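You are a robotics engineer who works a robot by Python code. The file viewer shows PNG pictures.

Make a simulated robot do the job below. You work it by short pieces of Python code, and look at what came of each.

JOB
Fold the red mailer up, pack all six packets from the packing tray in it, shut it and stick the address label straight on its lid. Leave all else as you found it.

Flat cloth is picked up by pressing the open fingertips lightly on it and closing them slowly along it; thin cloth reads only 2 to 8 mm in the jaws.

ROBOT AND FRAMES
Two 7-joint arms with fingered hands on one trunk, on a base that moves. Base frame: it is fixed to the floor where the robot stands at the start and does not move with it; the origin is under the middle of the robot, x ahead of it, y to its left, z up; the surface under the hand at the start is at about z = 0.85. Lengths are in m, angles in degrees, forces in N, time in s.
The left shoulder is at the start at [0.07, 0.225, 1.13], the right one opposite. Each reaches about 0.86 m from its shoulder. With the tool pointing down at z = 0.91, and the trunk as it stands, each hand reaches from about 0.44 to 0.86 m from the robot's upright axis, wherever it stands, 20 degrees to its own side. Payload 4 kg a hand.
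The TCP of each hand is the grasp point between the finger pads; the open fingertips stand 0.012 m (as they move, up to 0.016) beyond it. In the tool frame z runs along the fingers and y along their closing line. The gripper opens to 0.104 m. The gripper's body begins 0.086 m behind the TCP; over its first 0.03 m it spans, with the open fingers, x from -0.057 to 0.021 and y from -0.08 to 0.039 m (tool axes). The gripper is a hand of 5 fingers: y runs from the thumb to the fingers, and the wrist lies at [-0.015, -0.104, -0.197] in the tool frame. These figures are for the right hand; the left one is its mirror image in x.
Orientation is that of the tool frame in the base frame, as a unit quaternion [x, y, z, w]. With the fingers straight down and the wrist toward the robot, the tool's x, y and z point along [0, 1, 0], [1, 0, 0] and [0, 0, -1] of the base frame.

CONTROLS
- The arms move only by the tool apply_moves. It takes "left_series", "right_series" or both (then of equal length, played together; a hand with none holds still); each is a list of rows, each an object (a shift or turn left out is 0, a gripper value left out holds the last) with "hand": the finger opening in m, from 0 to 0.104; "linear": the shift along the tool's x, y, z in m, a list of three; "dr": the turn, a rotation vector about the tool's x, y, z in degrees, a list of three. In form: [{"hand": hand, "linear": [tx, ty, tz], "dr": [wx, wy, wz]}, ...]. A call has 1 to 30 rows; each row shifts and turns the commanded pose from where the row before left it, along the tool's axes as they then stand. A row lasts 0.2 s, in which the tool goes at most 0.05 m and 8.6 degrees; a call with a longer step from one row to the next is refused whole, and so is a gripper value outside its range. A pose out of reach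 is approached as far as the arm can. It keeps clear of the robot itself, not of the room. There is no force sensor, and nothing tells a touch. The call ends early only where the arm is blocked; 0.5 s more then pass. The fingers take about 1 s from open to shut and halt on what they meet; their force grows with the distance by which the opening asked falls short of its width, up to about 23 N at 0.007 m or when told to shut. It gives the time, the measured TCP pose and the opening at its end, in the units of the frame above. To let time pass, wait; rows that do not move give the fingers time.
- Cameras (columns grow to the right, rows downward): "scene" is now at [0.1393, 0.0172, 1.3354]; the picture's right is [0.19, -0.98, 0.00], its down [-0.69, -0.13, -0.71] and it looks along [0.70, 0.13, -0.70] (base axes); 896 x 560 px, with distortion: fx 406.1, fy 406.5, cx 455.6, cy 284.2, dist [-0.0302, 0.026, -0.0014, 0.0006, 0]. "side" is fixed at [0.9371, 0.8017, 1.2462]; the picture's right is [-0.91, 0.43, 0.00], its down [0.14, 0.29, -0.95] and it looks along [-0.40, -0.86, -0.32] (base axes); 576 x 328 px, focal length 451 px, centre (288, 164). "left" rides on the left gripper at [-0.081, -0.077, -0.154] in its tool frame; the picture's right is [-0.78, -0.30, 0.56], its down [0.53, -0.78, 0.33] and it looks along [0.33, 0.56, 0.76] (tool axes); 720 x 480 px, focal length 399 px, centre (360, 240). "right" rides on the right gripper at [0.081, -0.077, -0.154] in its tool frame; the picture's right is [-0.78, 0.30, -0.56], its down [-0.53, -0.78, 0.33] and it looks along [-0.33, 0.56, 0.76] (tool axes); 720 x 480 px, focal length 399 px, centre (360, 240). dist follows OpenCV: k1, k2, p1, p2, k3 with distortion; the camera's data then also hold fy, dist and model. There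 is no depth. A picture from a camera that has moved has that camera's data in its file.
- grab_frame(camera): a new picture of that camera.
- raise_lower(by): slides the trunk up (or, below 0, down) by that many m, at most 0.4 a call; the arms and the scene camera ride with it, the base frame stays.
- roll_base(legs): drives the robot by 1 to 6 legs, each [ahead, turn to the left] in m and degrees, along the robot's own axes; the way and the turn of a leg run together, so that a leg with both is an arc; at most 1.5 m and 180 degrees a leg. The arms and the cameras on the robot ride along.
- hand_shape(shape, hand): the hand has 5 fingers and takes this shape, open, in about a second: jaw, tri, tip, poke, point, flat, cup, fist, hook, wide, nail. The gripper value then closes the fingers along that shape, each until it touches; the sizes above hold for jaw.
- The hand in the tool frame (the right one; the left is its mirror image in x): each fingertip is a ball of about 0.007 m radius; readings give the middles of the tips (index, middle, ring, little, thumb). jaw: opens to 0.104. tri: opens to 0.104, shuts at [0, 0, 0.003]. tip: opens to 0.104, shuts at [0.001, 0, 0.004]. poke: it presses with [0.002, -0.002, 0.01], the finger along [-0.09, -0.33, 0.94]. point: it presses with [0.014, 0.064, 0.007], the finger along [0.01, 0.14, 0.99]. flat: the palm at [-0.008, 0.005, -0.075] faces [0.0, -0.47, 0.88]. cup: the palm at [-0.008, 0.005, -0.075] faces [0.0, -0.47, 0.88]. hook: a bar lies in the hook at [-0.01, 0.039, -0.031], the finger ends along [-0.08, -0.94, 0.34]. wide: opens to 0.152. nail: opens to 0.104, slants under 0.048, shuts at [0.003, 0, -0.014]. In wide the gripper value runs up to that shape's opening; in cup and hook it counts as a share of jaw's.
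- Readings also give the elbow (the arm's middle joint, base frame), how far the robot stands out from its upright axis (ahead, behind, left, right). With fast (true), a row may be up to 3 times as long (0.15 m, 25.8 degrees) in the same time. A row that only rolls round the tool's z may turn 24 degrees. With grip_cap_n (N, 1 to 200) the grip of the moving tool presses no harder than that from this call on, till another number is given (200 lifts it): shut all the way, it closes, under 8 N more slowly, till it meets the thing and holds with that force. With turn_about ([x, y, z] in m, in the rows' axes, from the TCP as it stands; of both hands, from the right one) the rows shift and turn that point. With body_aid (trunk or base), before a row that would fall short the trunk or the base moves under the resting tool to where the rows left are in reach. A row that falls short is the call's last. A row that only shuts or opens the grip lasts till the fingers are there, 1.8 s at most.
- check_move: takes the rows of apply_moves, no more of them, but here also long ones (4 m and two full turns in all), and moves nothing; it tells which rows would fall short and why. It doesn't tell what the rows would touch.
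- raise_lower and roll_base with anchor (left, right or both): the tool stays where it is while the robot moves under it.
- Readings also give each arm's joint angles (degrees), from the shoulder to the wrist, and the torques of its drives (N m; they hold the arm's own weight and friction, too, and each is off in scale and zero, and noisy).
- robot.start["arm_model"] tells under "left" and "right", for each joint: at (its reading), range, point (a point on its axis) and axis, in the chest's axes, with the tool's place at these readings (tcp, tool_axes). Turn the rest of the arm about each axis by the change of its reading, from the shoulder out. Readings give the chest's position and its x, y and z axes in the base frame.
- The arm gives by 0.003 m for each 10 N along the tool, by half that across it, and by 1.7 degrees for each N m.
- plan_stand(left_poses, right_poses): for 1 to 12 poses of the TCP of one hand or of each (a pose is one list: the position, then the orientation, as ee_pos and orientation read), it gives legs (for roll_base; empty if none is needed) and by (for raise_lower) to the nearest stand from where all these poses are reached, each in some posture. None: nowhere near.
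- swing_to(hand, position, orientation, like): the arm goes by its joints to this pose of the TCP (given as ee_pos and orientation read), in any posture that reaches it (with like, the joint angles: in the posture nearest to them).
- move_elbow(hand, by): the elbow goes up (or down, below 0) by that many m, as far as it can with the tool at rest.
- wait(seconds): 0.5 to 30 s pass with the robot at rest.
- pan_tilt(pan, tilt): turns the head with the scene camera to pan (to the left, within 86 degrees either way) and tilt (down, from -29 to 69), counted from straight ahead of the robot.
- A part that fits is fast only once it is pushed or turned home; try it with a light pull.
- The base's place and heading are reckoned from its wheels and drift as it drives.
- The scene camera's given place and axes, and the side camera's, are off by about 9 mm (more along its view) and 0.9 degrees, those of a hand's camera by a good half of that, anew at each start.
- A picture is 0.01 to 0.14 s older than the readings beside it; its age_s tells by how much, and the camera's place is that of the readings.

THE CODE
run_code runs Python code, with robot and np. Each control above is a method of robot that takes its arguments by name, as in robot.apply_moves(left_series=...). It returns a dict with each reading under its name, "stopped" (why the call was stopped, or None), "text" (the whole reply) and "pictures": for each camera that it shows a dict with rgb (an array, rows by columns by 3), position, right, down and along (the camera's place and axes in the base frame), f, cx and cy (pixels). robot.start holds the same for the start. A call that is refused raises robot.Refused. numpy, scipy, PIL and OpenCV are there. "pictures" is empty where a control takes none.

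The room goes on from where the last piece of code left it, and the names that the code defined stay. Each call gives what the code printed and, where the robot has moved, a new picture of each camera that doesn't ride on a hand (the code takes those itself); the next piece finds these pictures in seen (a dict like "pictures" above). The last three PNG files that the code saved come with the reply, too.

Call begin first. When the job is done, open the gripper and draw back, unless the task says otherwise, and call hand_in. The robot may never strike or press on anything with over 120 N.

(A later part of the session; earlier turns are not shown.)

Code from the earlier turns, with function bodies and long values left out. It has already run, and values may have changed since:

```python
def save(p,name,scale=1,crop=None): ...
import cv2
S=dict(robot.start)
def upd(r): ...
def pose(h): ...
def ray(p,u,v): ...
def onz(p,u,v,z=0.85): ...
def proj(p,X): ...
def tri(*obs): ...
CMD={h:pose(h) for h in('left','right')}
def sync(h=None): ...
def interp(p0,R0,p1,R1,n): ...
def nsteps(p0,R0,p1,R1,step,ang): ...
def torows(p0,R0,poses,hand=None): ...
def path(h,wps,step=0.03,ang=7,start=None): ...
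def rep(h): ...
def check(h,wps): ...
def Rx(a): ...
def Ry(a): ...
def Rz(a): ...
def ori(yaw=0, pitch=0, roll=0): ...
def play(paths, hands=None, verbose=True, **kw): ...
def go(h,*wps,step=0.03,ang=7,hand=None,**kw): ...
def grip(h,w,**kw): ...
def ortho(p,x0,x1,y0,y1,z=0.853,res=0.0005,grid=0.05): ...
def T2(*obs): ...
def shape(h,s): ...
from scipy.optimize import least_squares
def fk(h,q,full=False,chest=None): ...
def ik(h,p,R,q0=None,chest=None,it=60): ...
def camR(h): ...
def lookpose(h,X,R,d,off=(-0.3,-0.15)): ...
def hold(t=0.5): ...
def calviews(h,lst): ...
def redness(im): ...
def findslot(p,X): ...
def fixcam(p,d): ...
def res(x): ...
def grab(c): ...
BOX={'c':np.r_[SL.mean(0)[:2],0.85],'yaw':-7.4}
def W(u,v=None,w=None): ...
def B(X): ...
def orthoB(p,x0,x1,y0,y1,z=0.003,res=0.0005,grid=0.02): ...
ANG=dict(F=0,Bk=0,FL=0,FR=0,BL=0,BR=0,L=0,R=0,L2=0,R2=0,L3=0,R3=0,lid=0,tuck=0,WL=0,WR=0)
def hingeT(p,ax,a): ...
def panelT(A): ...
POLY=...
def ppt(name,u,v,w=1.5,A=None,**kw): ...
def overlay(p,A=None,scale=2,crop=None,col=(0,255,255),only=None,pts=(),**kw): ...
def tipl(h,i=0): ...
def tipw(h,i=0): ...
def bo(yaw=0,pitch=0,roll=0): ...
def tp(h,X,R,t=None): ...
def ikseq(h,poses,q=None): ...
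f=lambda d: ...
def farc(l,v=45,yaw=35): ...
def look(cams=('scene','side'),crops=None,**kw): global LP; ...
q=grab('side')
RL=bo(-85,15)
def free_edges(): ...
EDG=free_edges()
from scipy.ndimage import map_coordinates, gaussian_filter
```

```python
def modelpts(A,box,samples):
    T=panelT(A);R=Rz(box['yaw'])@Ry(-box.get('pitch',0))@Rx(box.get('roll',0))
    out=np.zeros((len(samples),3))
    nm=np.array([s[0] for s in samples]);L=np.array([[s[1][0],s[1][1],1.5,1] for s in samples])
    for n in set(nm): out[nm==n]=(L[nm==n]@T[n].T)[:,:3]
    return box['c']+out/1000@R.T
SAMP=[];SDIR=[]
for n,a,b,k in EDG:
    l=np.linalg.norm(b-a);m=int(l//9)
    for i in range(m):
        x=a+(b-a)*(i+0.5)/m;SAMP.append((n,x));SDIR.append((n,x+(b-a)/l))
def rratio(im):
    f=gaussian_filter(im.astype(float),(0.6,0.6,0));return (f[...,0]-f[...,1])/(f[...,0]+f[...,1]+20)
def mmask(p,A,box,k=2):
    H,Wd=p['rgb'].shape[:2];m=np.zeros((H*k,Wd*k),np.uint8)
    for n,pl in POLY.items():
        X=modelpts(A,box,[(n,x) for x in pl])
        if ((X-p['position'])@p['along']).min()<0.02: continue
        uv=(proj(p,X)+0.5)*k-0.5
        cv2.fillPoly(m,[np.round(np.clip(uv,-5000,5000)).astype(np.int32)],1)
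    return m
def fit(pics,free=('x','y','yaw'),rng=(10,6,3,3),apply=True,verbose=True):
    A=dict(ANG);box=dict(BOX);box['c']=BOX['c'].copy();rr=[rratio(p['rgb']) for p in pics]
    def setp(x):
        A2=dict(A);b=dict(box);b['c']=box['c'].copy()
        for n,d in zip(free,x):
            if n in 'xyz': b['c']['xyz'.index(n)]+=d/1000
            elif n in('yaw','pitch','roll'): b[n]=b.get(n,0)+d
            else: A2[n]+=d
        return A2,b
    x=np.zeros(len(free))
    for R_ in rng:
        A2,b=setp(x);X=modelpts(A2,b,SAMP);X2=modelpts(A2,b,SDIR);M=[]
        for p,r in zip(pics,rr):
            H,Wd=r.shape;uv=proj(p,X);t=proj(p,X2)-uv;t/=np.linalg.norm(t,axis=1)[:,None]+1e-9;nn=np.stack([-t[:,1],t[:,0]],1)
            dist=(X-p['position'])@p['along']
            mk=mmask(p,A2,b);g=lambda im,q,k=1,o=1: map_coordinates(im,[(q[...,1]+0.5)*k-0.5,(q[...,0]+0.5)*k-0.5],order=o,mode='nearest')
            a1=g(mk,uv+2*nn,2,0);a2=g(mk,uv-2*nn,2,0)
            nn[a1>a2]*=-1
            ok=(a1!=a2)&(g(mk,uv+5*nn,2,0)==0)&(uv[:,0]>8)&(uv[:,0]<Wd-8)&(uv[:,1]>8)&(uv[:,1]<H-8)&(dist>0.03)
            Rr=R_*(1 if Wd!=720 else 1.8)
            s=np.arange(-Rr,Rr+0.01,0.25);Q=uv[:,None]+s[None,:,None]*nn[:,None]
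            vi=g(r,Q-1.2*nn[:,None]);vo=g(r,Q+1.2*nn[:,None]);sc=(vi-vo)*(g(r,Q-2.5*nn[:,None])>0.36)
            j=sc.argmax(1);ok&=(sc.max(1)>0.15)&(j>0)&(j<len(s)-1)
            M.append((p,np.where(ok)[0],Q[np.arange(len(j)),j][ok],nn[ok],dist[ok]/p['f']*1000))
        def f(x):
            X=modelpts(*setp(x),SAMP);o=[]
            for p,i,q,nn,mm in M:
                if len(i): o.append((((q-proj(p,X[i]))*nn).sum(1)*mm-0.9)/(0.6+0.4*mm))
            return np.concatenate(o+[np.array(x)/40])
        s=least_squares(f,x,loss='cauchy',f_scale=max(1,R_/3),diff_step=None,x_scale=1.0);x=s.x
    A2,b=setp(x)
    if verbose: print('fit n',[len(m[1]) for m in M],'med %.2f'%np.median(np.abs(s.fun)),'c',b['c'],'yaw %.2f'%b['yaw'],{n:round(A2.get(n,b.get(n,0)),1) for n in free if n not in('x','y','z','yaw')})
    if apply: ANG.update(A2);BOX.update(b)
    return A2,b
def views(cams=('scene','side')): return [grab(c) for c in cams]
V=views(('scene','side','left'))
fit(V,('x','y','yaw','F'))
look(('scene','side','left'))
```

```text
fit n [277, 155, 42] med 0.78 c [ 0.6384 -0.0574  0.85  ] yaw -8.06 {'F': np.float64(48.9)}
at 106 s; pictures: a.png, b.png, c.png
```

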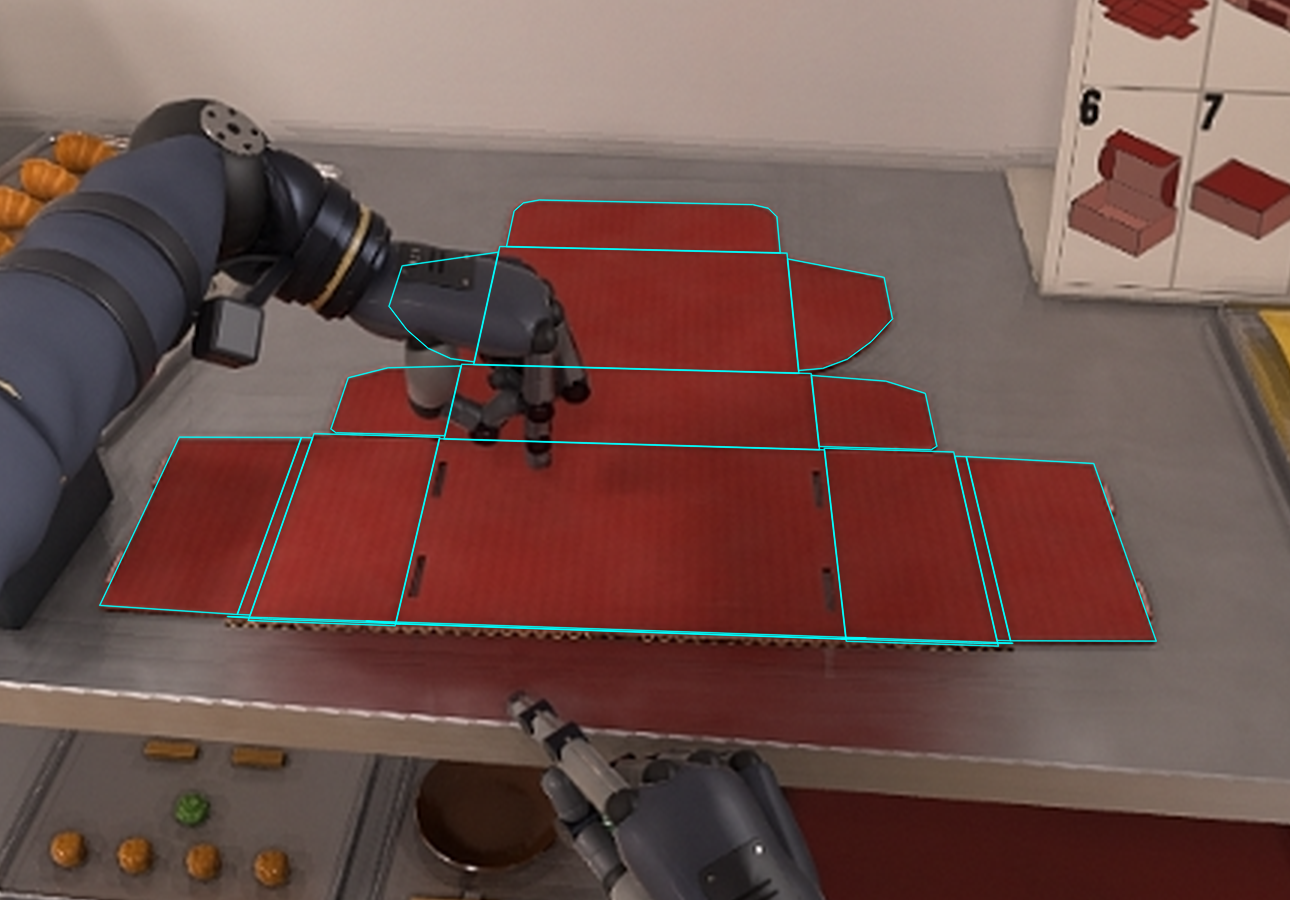

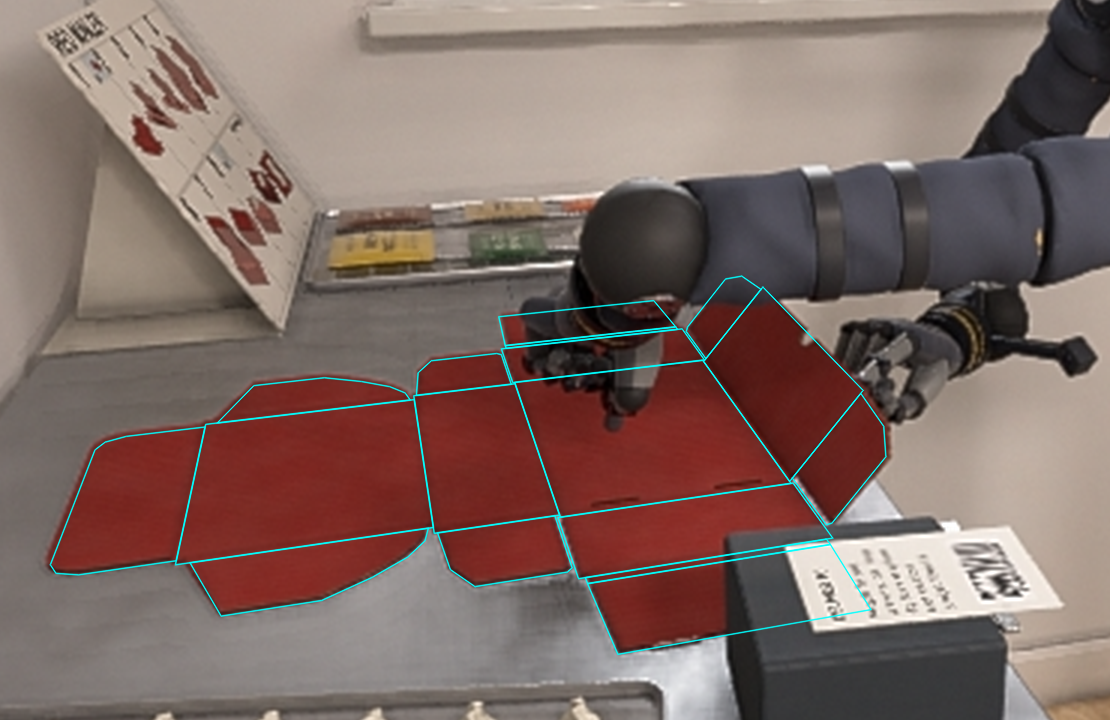

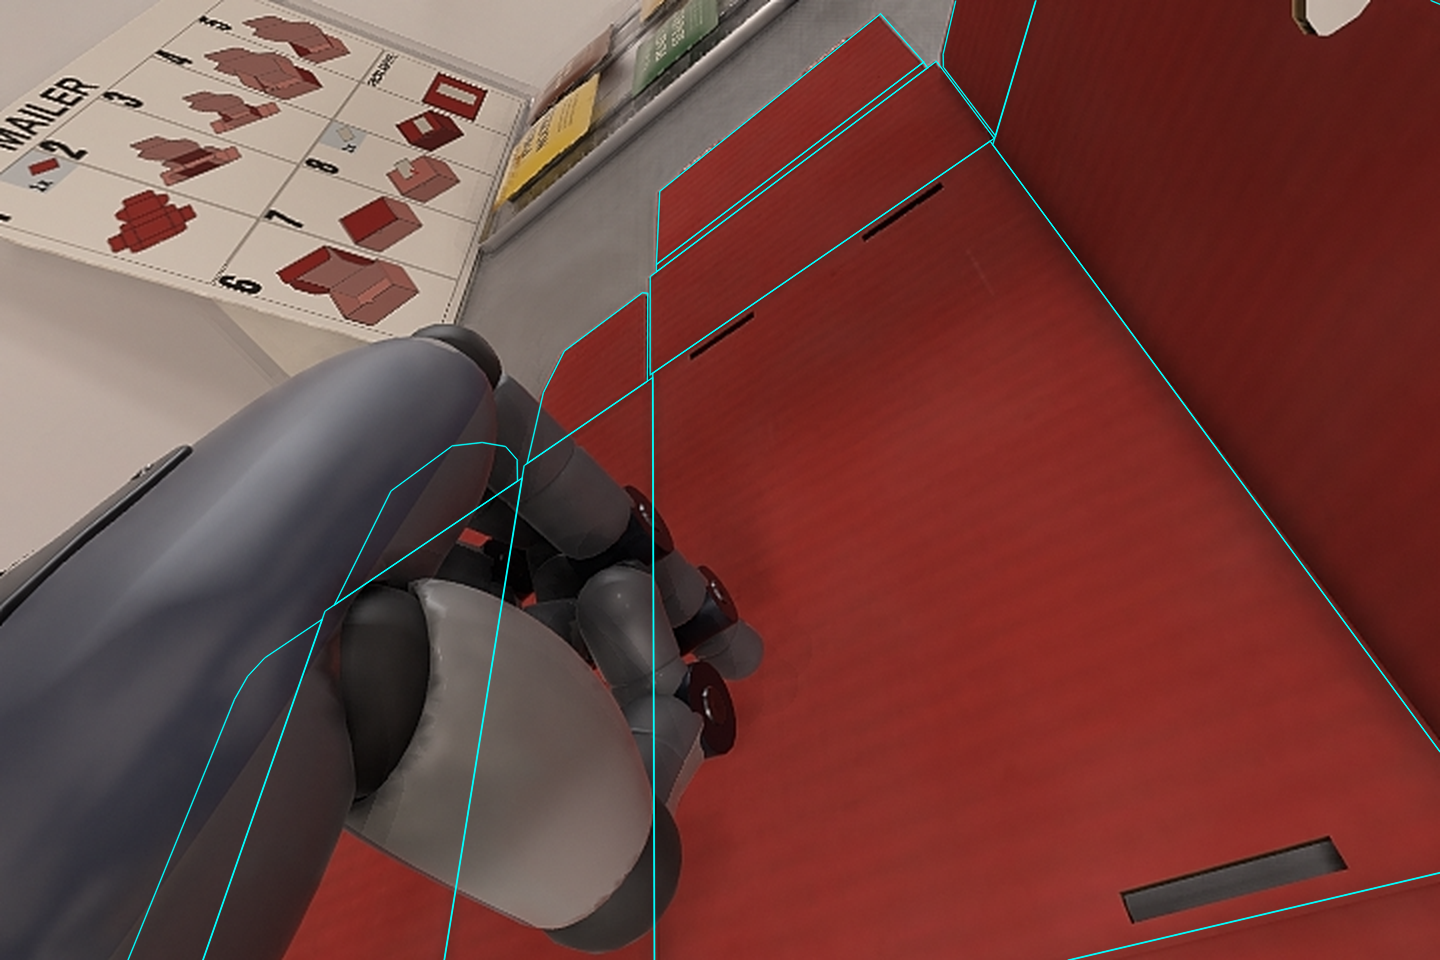

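```python
RL=bo(-72,15)
go('left',tp('left',W(0.025,0.045,0.02),RL))
go('left',tp('left',W(0.025,0.045,0.005),RL),step=0.006);print(B(tipw('left')),S['left_joint torques'])
go('right',*farc([(40,62,50),(55,62,45),(70,62,40),(85,62,35),(95,62,31),(105,62,27),(113,62,24),(120,62,22)],v=30),step=0.008,ang=4)
print(B(tipw('right')),tipl('right'));print(B(tipw('left')),tipl('left'),S['left_joint torques'])
V=views(('scene','side','left'));ANG['F']=117
fit(V,('x','y','yaw','F'))
save(overlay(V[1],scale=3,crop=(30,60,400,300)),'c.png')
go('right',*farc([(105,62,27),(90,62,33),(75,62,39),(60,62,44)],v=30),step=0.012,ang=5)
go('left',tp('left',W(0.025,0.045,0.012),RL),step=0.006)
V=views(('scene','side','left'));ANG['F']=82
fit(V,('x','y','yaw','F'))
look()
```

```text
left at [ 0.6703 -0.0147  0.873 ] err [-0.0013 -0.0005  0.0004] ang 0.2 w 0.0 q [69.1, 11.2, -57.7, 47.3, 99.2, -64.2, -60.0]
left at [ 0.6723 -0.0141  0.8616] err [0.0007 0.0001 0.004 ] ang 0.6 w 0.0 q [68.1, 10.4, -57.1, 45.5, 99.4, -63.7, -62.1]
[0.0249 0.0466 0.0081] [18.2, 0.53, 3.6, 3.22, 0.16, 0.04, -0.2]
right at [ 0.5425 -0.0586  0.8887] err [-0.0017  0.0014  0.0026] ang 0.5 w 0.0001 q [52.1, 41.9, -65.3, 121.2, 21.6, -59.6, 51.3]
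[-0.0528  0.0323  0.0643] [ 0.0139  0.0665 -0.0007]
[0.0265 0.0456 0.0081] [-0.0016  0.0012  0.0036] [17.97, 0.1, 3.65, 2.86, 0.32, -0.15, -0.2]
fit n [170, 167, 88] med 0.55 c [ 0.6427 -0.0586  0.85  ] yaw -8.15 {'F': np.float64(116.5)}
right at [ 0.4981 -0.0471  0.8562] err [-0.0006 -0.0008 -0.001 ] ang 0.3 w 0.0001 q [26.1, 43.4, -62.2, 126.1, -27.2, -44.3, 70.9]
left at [ 0.6756 -0.0153  0.8653] err [-0.0004  0.0001  0.0007] ang 0.3 w 0.0 q [68.9, 9.5, -56.9, 43.6, 99.4, -64.2, -62.8]
fit n [204, 146, 37] med 0.63 c [ 0.6435 -0.0589  0.85  ] yaw -8.10 {'F': np.float64(77.0)}
at 115 s; pictures: scene, side, c.png, a.png, b.png
```

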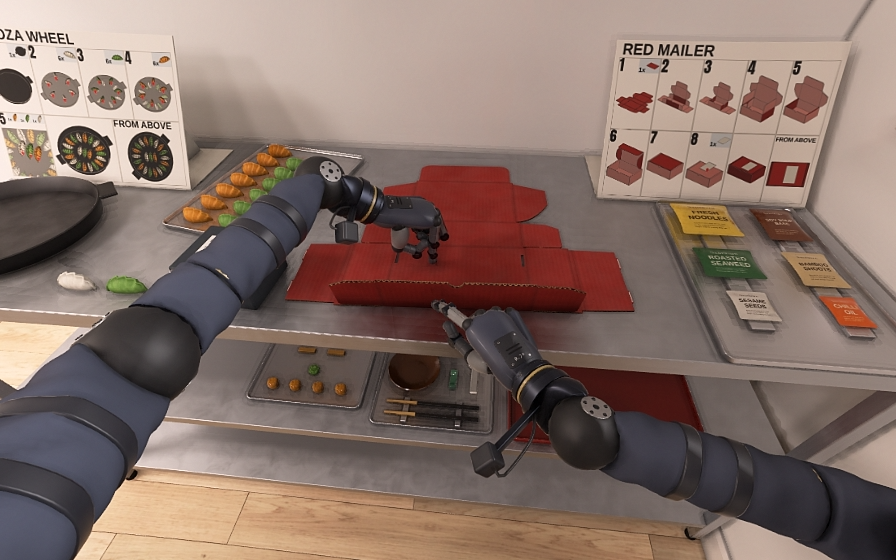

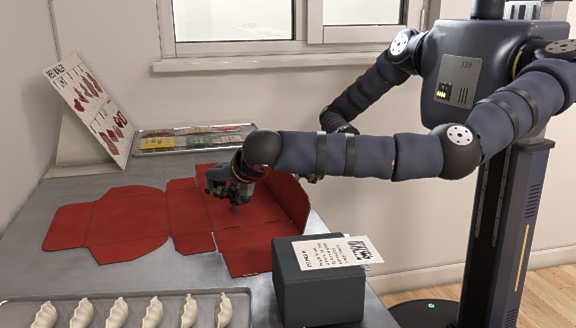

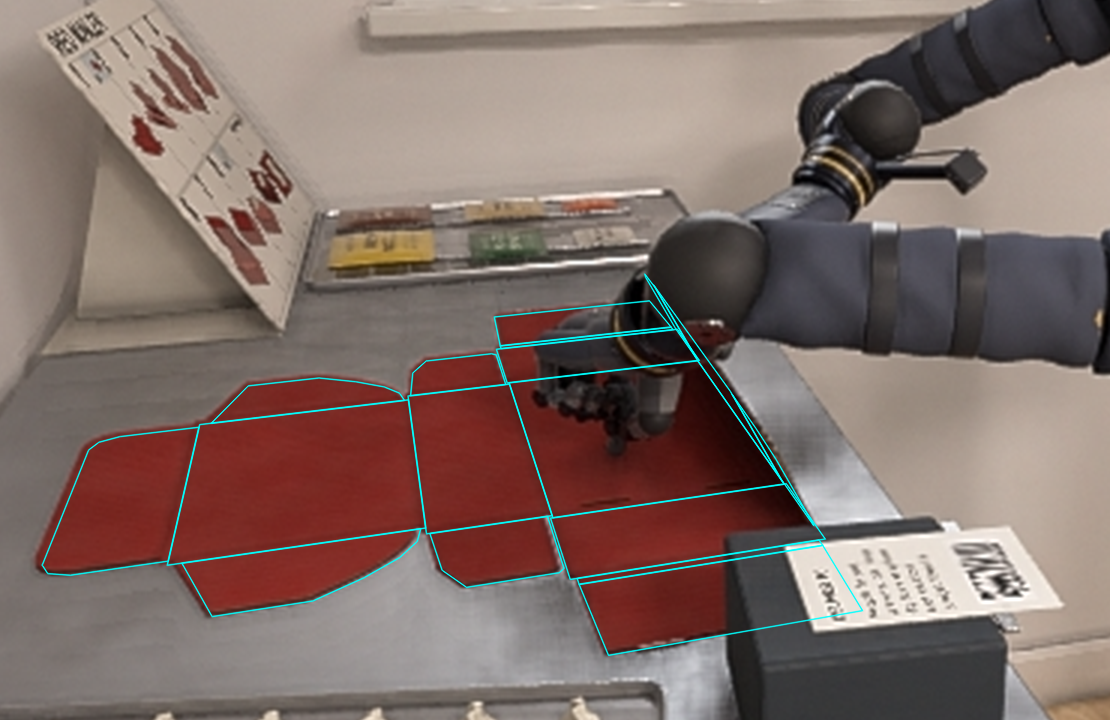

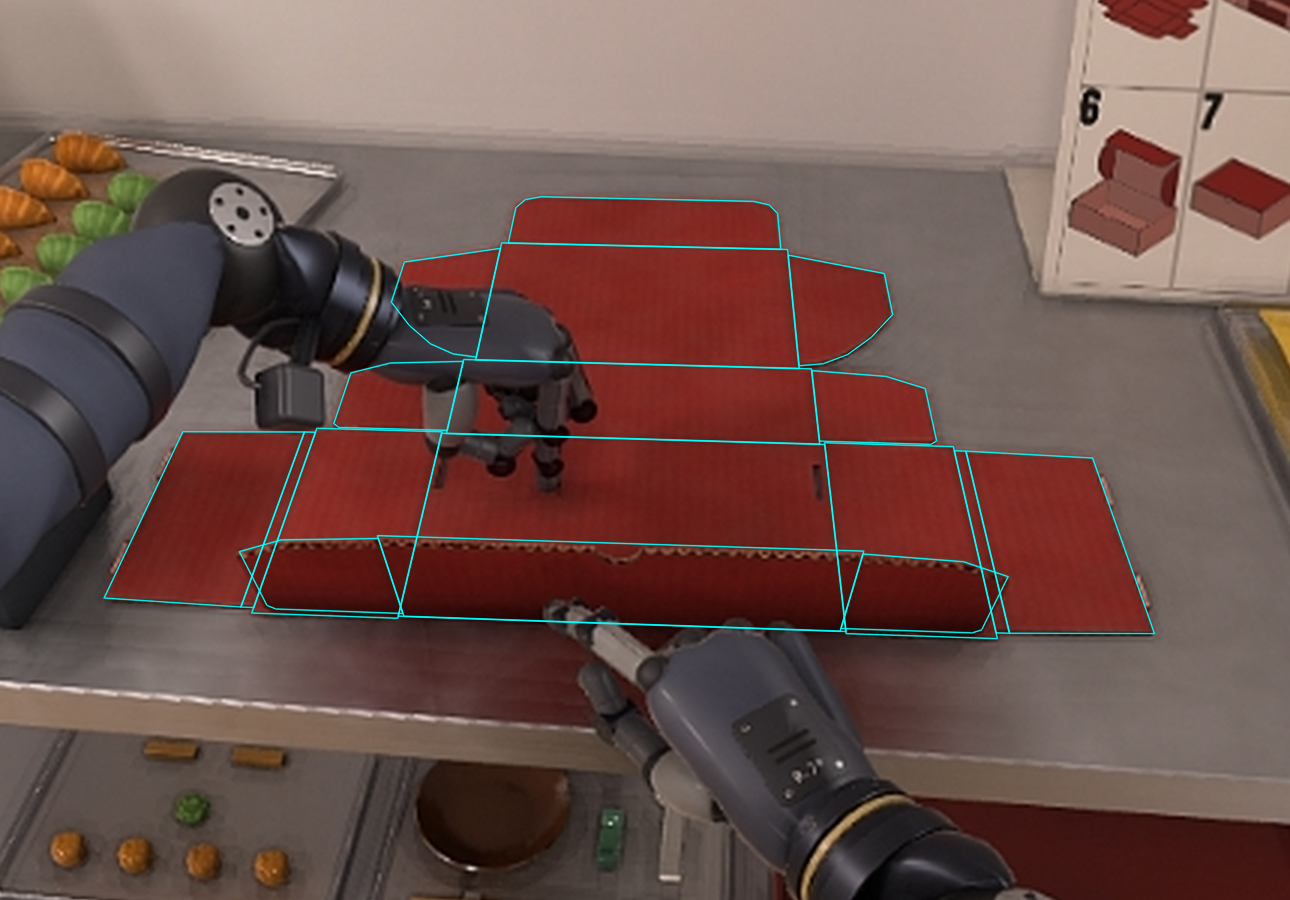

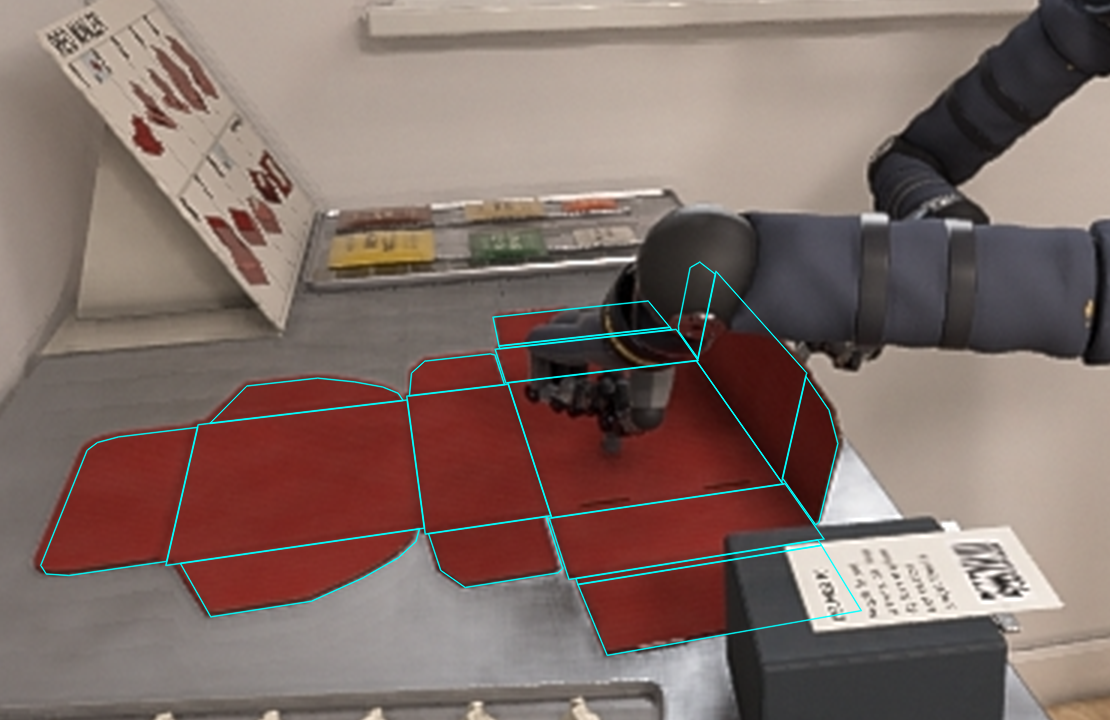

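```python
go('left',tp('left',W(0.028,0.045,0.015),RL))
go('left',tp('left',W(0.028,0.045,0.005),RL),step=0.006)
go('right',*farc([(70,62,40),(85,62,35),(95,62,31),(105,62,27),(113,62,24),(120,62,22),(128,62,20),(135,62,18)],v=30),step=0.008,ang=4)
V=views(('scene','side','left'));ANG['F']=131
fit(V,('x','y','yaw','F'))
save(overlay(V[2],scale=2),'c.png')
go('right',*farc([(120,62,22),(105,62,27),(90,62,33),(70,62,39)],v=30),step=0.012,ang=5)
go('left',tp('left',W(0.028,0.045,0.013),RL),step=0.006)
V=views(('scene','side','left'));ANG['F']=88
fit(V,('x','y','yaw','F'))
look()
```

```text
left at [ 0.6802 -0.0147  0.868 ] err [0.0005 0.0014 0.0004] ang 0.3 w 0.0 q [69.6, 8.7, -56.6, 41.7, 99.6, -64.8, -63.6]
left at [ 0.6808 -0.0158  0.8627] err [0.0011 0.0003 0.0051] ang 0.6 w 0.0 q [69.1, 8.2, -56.3, 40.7, 99.6, -64.4, -64.8]
right at [ 0.5604 -0.0648  0.8849] err [-0.0016 -0.0008  0.0027] ang 0.7 w 0.0001 q [56.2, 41.0, -67.1, 115.9, 28.4, -58.9, 48.3]
fit n [181, 146, 73] med 0.56 c [ 0.6555 -0.0617  0.85  ] yaw -7.92 {'F': np.float64(229.1)}
right at [ 0.5169 -0.0522  0.8688] err [-0.0004  0.0008  0.0015] ang 0.2 w 0.0001 q [33.9, 44.3, -63.1, 125.6, -12.9, -46.9, 65.3]
left at [ 0.6909 -0.0181  0.8672] err [-0.0007  0.0008  0.0016] ang 0.2 w 0.0 q [71.6, 5.2, -55.5, 33.6, 100.1, -65.9, -67.9]
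fit n [185, 146, 38] med 0.69 c [ 0.6564 -0.0615  0.85  ] yaw -7.82 {'F': np.float64(85.5)}
at 123 s; pictures: scene, side, c.png, a.png, b.png
```

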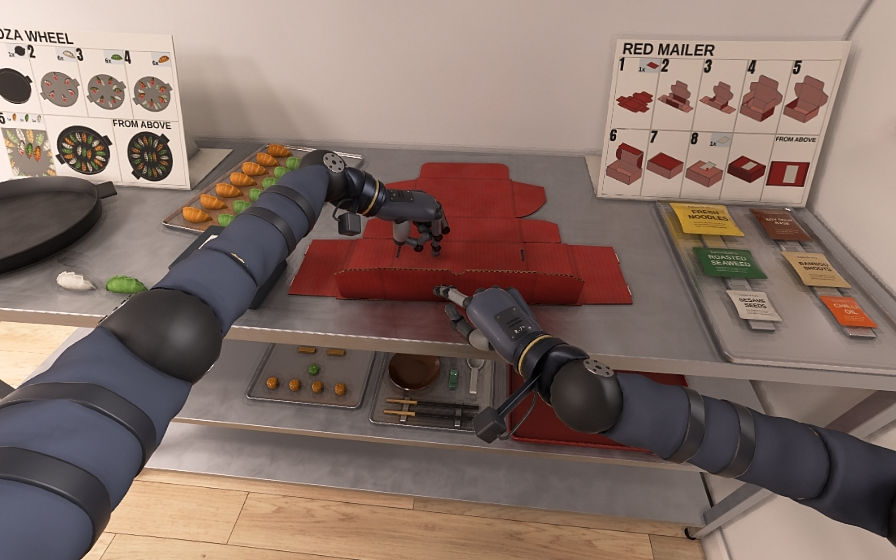

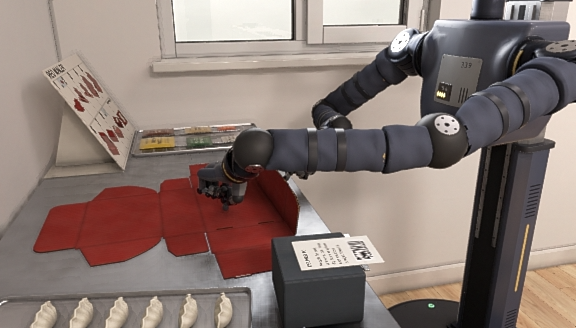

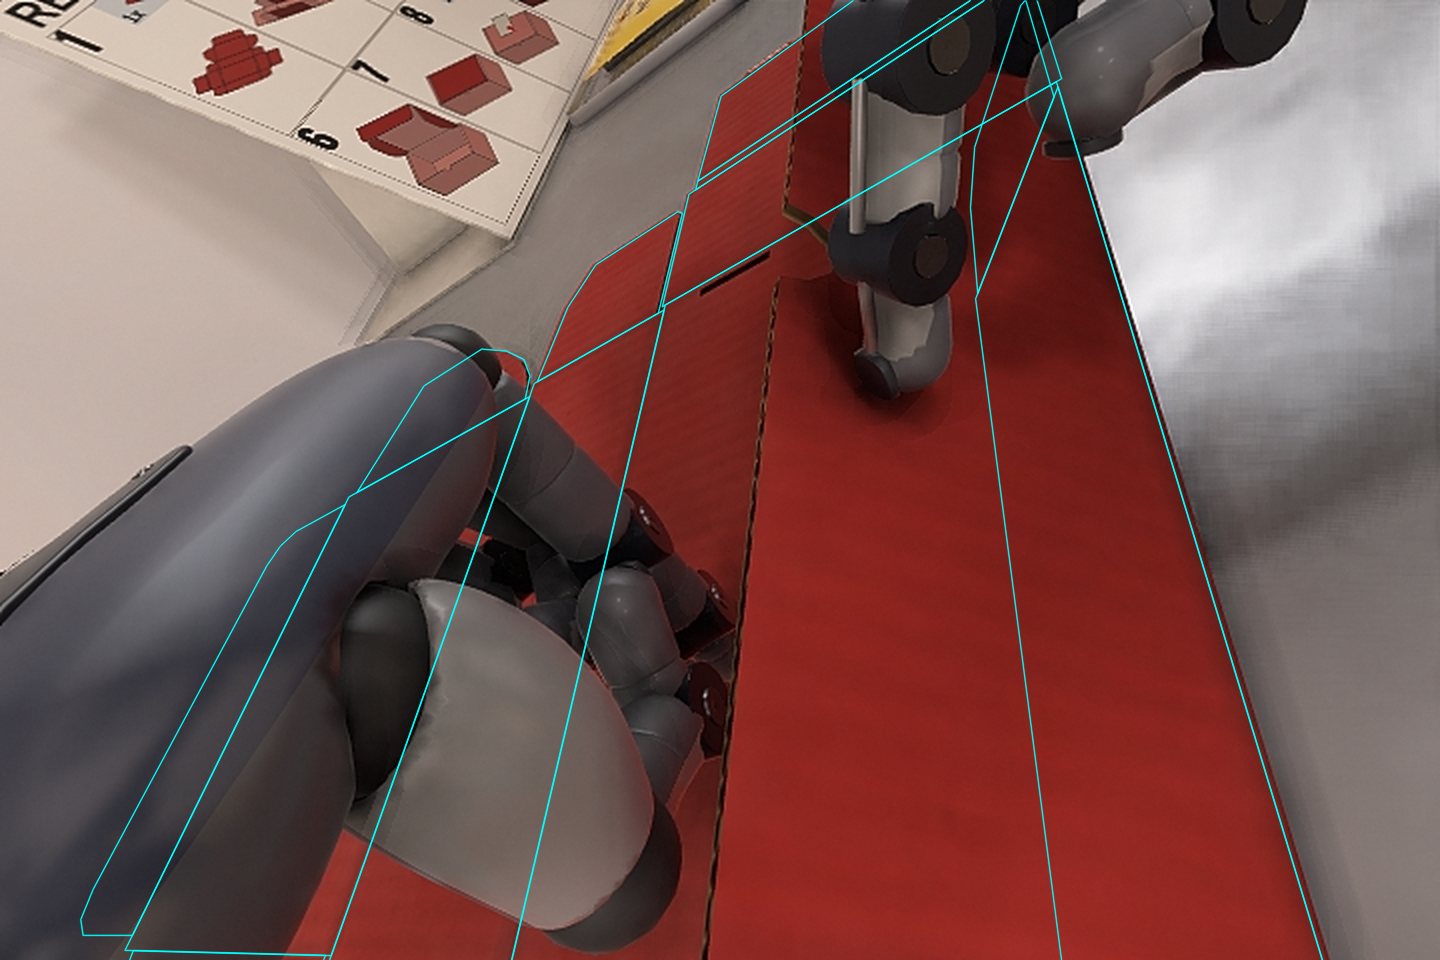

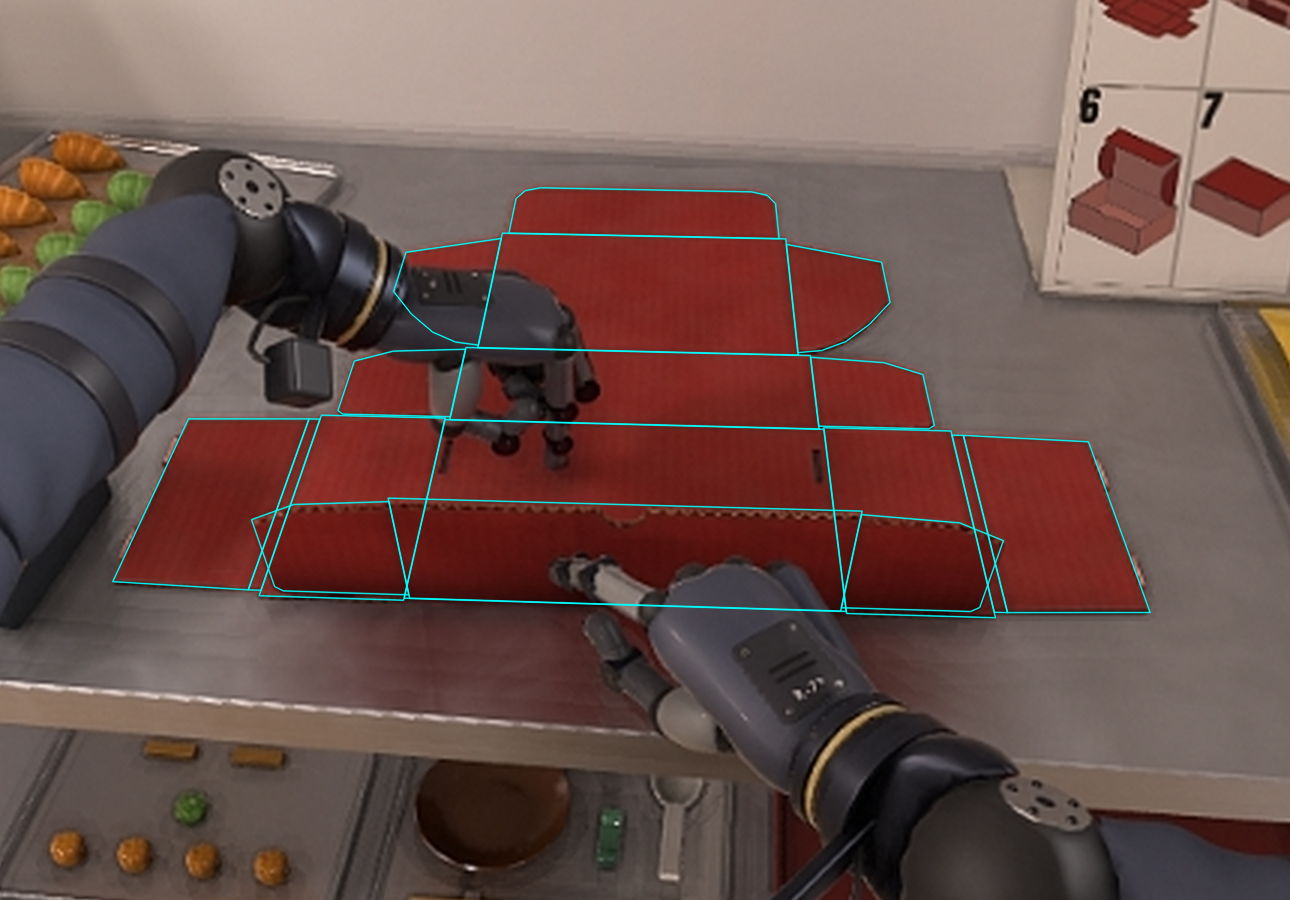

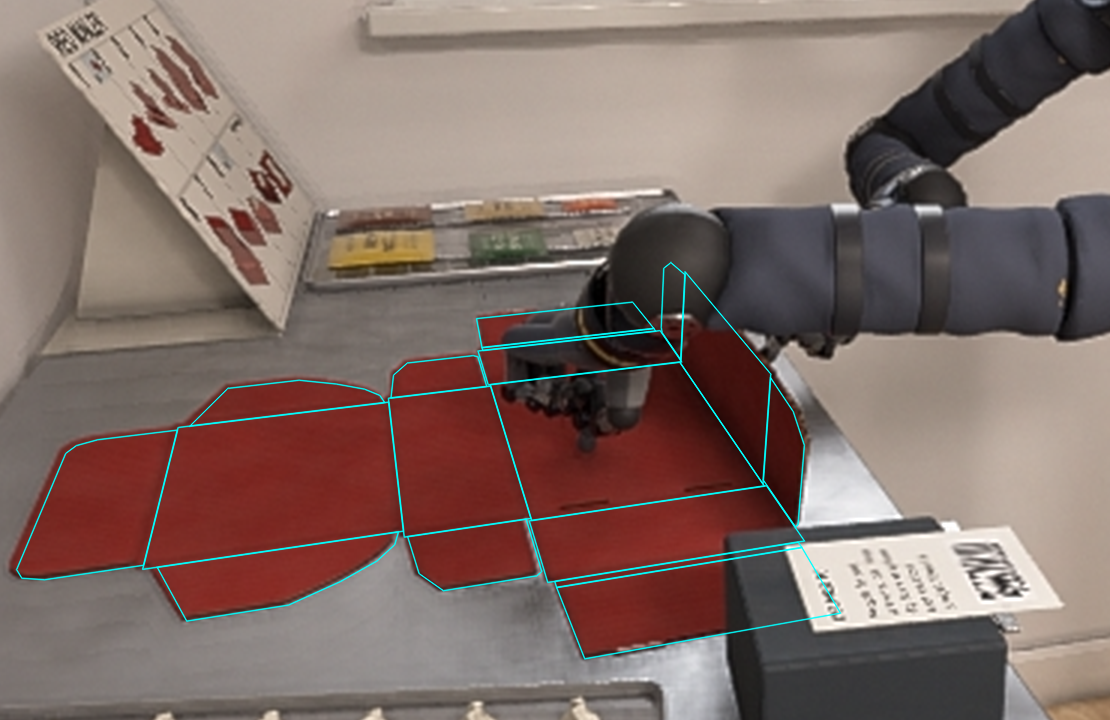

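```python
ANG['F']=85
go('right',tp('right',W(-0.13,0.0,0.12),bo(40,35)),tp('right',W(-0.12,-0.22,0.14),bo(50,25)))
go('left',tp('left',W(0.01,0.04,0.07),bo(-72,8)))
shape('left','jaw');print(S['left_gripper_width']);grip('left',0.104);print(S['left_fingertips'])
RL=bo(-75,0)
go('left',(W(0.0,0.02,0.04),RL));go('left',(W(0.0,0.02,0.017),RL),step=0.01);print(S['left_joint torques'])
for w in (0.013,0.011,0.009):
    go('left',(W(0.0,0.02,w),RL),verbose=False);print(w,B(pose('left')[0]),S['left_joint torques'],[B(tipw('left',i))[2].round(4) for i in range(5)])
```

```text
right at [ 0.4746 -0.3114  0.9634] err [ 0.0001  0.0012 -0.0002] ang 0.6 w 0.0001 q [61.3, 94.8, -68.9, 119.8, 122.8, -25.4, -40.0]
left at [ 0.673  -0.0218  0.925 ] err [-0.001  -0.0004  0.0022] ang 0.2 w 0.0 q [76.5, 7.9, -59.3, 45.2, 94.3, -70.2, -52.0]
0.0923
left w 0.0986
[[-0.0056, 0.0576, 0.0036], [0.0106, 0.0586, 0.0037], [0.0267, 0.0586, 0.0002], [0.0428, 0.0539, -0.0173], [0.0006, -0.0593, 0.0017]]
left at [ 0.6581 -0.0404  0.8922] err [-0.001   0.0013  0.0022] ang 0.2 w 0.0987 q [77.3, 3.3, -65.4, 41.9, 92.1, -71.3, -51.8]
left at [ 0.658  -0.0417  0.8669] err [-0.0011 -0.     -0.0001] ang 0.2 w 0.0987 q [75.3, 2.6, -65.3, 40.4, 91.5, -69.8, -53.6]
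[21.87, 0.49, 4.78, 3.16, 0.62, 0.38, -0.12]
0.013 [-0.0002  0.0204  0.0152] [21.13, -0.08, 4.74, 3.25, 0.58, 0.38, -0.14] [np.float64(0.0118), np.float64(0.0118), np.float64(0.0153), np.float64(0.0336), np.float64(0.0133)]
0.011 [-0.0004  0.0208  0.013 ] [19.75, -0.28, 4.41, 2.37, 0.44, 0.24, -0.2] [np.float64(0.0097), np.float64(0.0093), np.float64(0.0133), np.float64(0.0317), np.float64(0.0109)]
0.009 [-0.0002  0.0205  0.0128] [18.34, -0.56, 3.43, 2.26, 0.16, 0.2, -0.17] [np.float64(0.0098), np.float64(0.0098), np.float64(0.0133), np.float64(0.0316), np.float64(0.0105)]
at 131 s; pictures: scene, side
```

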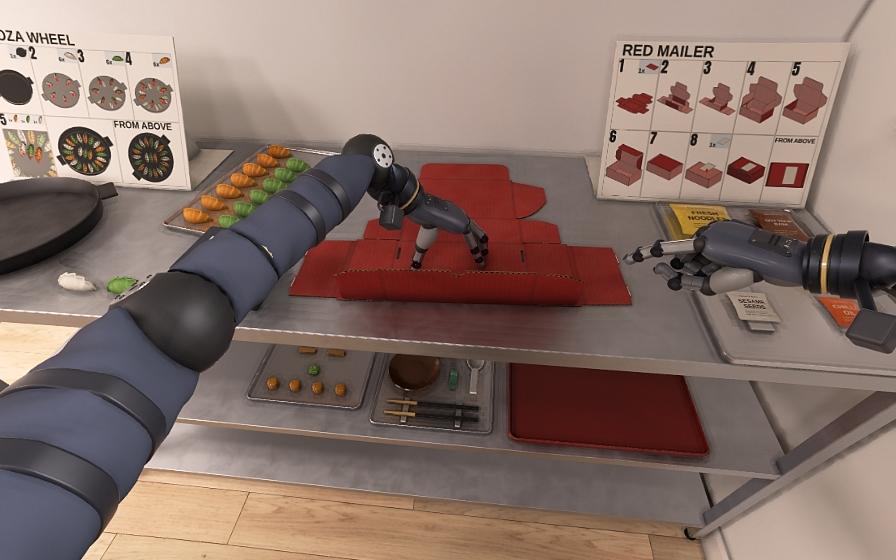

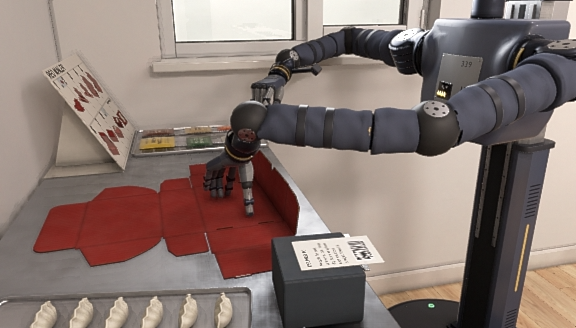

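```python
def carry(h,c,yaw,step=0.008):
    p,R=CMD[h];d=yaw-BOX['yaw'];c=np.r_[c,0.85]
    p1=c+Rz(d)@(p-BOX['c']);ok=go(h,(p1,Rz(d)@R),step=step,ang=2)
    BOX['c']=c;BOX['yaw']=yaw
carry('left',(0.585,-0.068),-10.6)
V=views(('scene','side','left'));fit(V,rng=(20,10,6,3))
look()
```

```text
left at [ 0.5894 -0.049   0.8644] err [ 0.0007 -0.0007  0.0054] ang 1.0 w 0.1029 q [70.4, 13.2, -68.5, 67.5, 88.8, -67.0, -39.4]
fit n [197, 147, 75] med 0.51 c [ 0.6479 -0.0615  0.85  ] yaw -6.10 {}
at 134 s; pictures: scene, side, a.png, b.png
```

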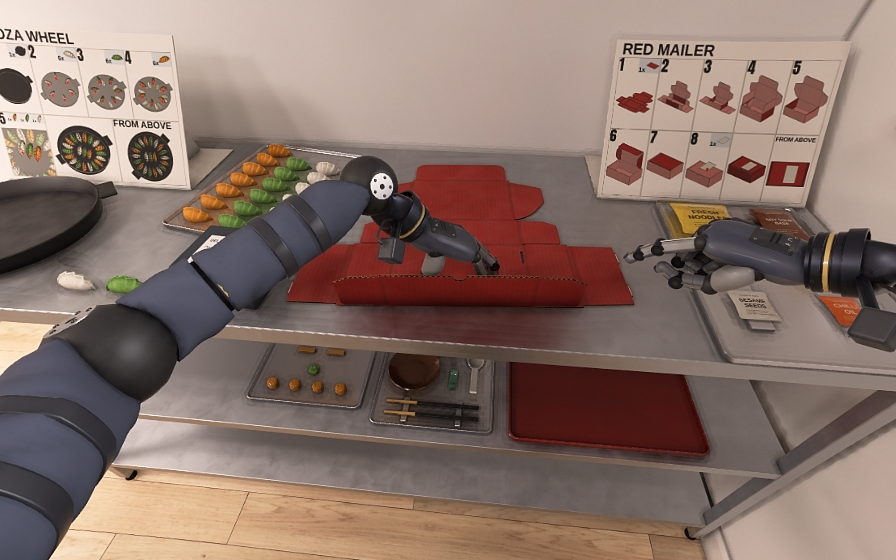

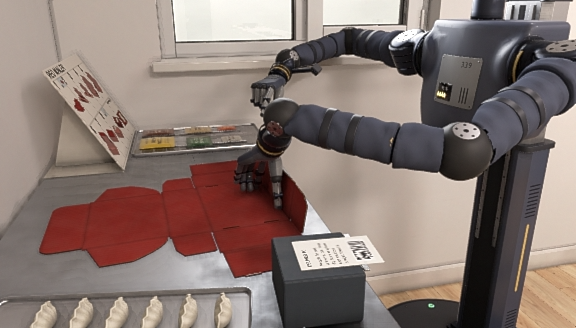

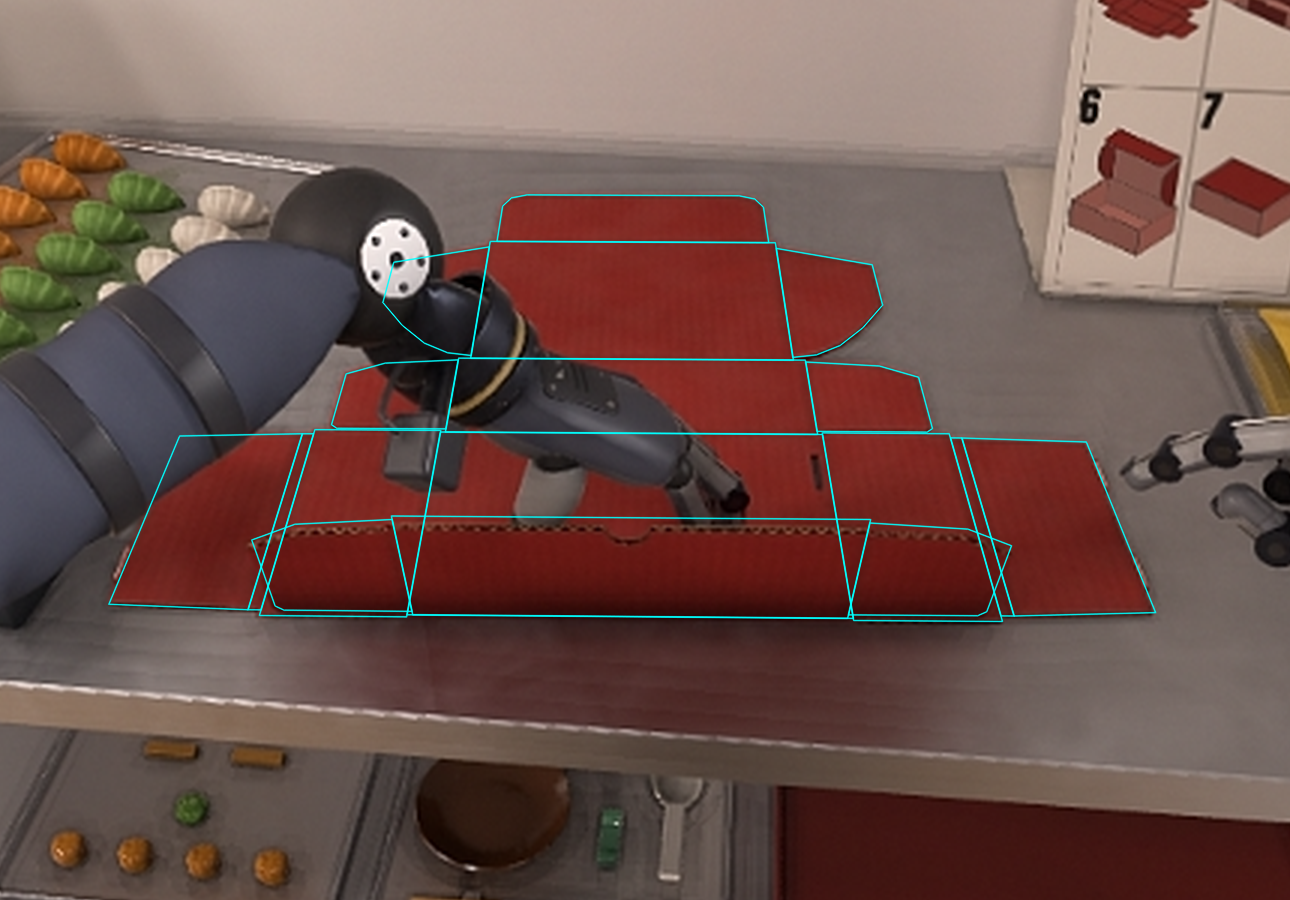

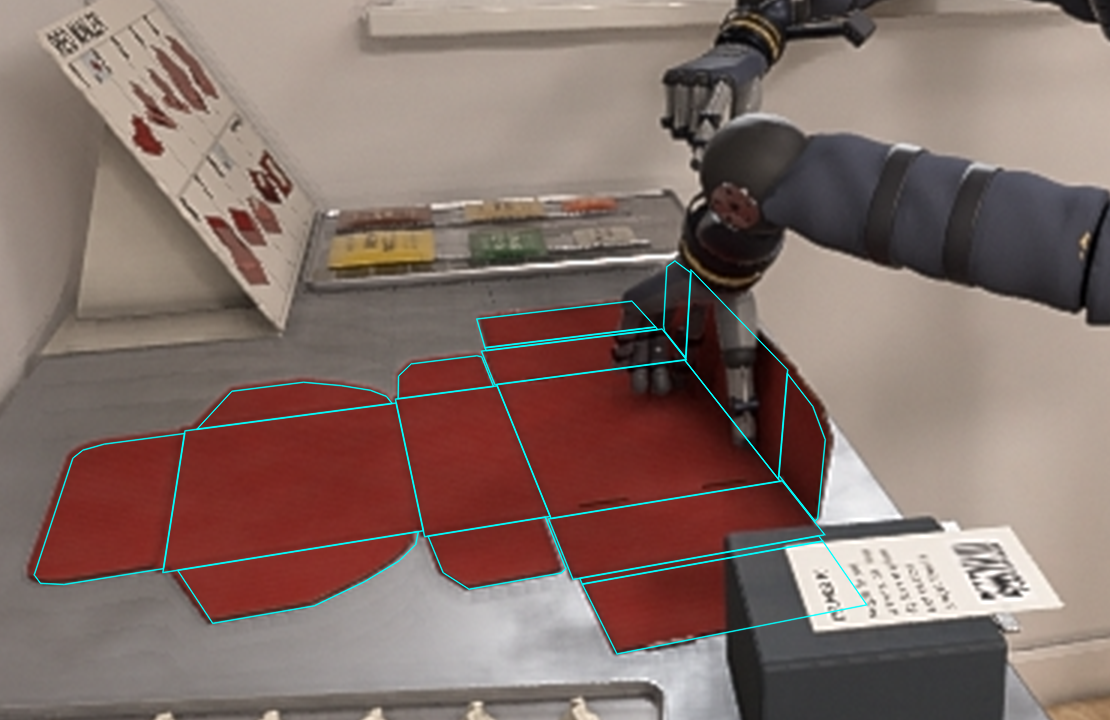

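```python
def Rb(): return Rz(BOX['yaw'])
p,R=CMD['left']
go('left',(p+[0.012,0,0.016],R),step=0.008)
V=views(('scene','side'));fit(V,('x','y','yaw','F'))
RL=Rb()@Ry(12)@ori(-88,0)
go('left',(W(-0.055,0.0,0.024),RL),step=0.01,ang=4)
print([B(tipw('left',i)) for i in (0,4)])
go('left',(W(-0.064,0.0,0.024),RL),step=0.004)
carry('left',(0.585,-0.062),-10.6)
V=views(('scene','side','left'));fit(V,rng=(20,10,6,3))
print([B(tipw('left',i)) for i in (0,4)])
look()
```

```text
left at [ 0.598  -0.048   0.8762] err [-0.0027  0.0003  0.0012] ang 0.2 w 0.103 q [72.4, 11.5, -68.0, 64.2, 89.5, -69.1, -40.9]
fit n [209, 154] med 0.57 c [ 0.6475 -0.061   0.85  ] yaw -6.19 {'F': np.float64(82.1)}
left at [ 0.5929 -0.0542  0.8745] err [0.0001 0.0009 0.0005] ang 0.2 w 0.1031 q [75.6, 0.3, -65.5, 39.5, 98.8, -83.4, -56.1]
[array([-0.0594, -0.0569,  0.0217]), array([-0.0574,  0.061 ,  0.0235])]
left at [ 0.5833 -0.0539  0.8758] err [-0.0005  0.0002  0.0018] ang 0.2 w 0.1031 q [74.5, 2.4, -65.5, 45.0, 98.4, -82.9, -53.1]
left at [ 0.5207 -0.0487  0.8751] err [-0.0014  0.0015  0.0011] ang 0.1 w 0.1041 q [70.4, 10.7, -67.1, 66.6, 98.9, -81.7, -44.5]
fit n [200, 151, 50] med 0.68 c [ 0.5902 -0.0611  0.85  ] yaw -10.34 {}
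[array([-0.0755, -0.0613,  0.0247]), array([-0.0728,  0.0599,  0.0241])]
at 139 s; pictures: scene, side, a.png, b.png
```

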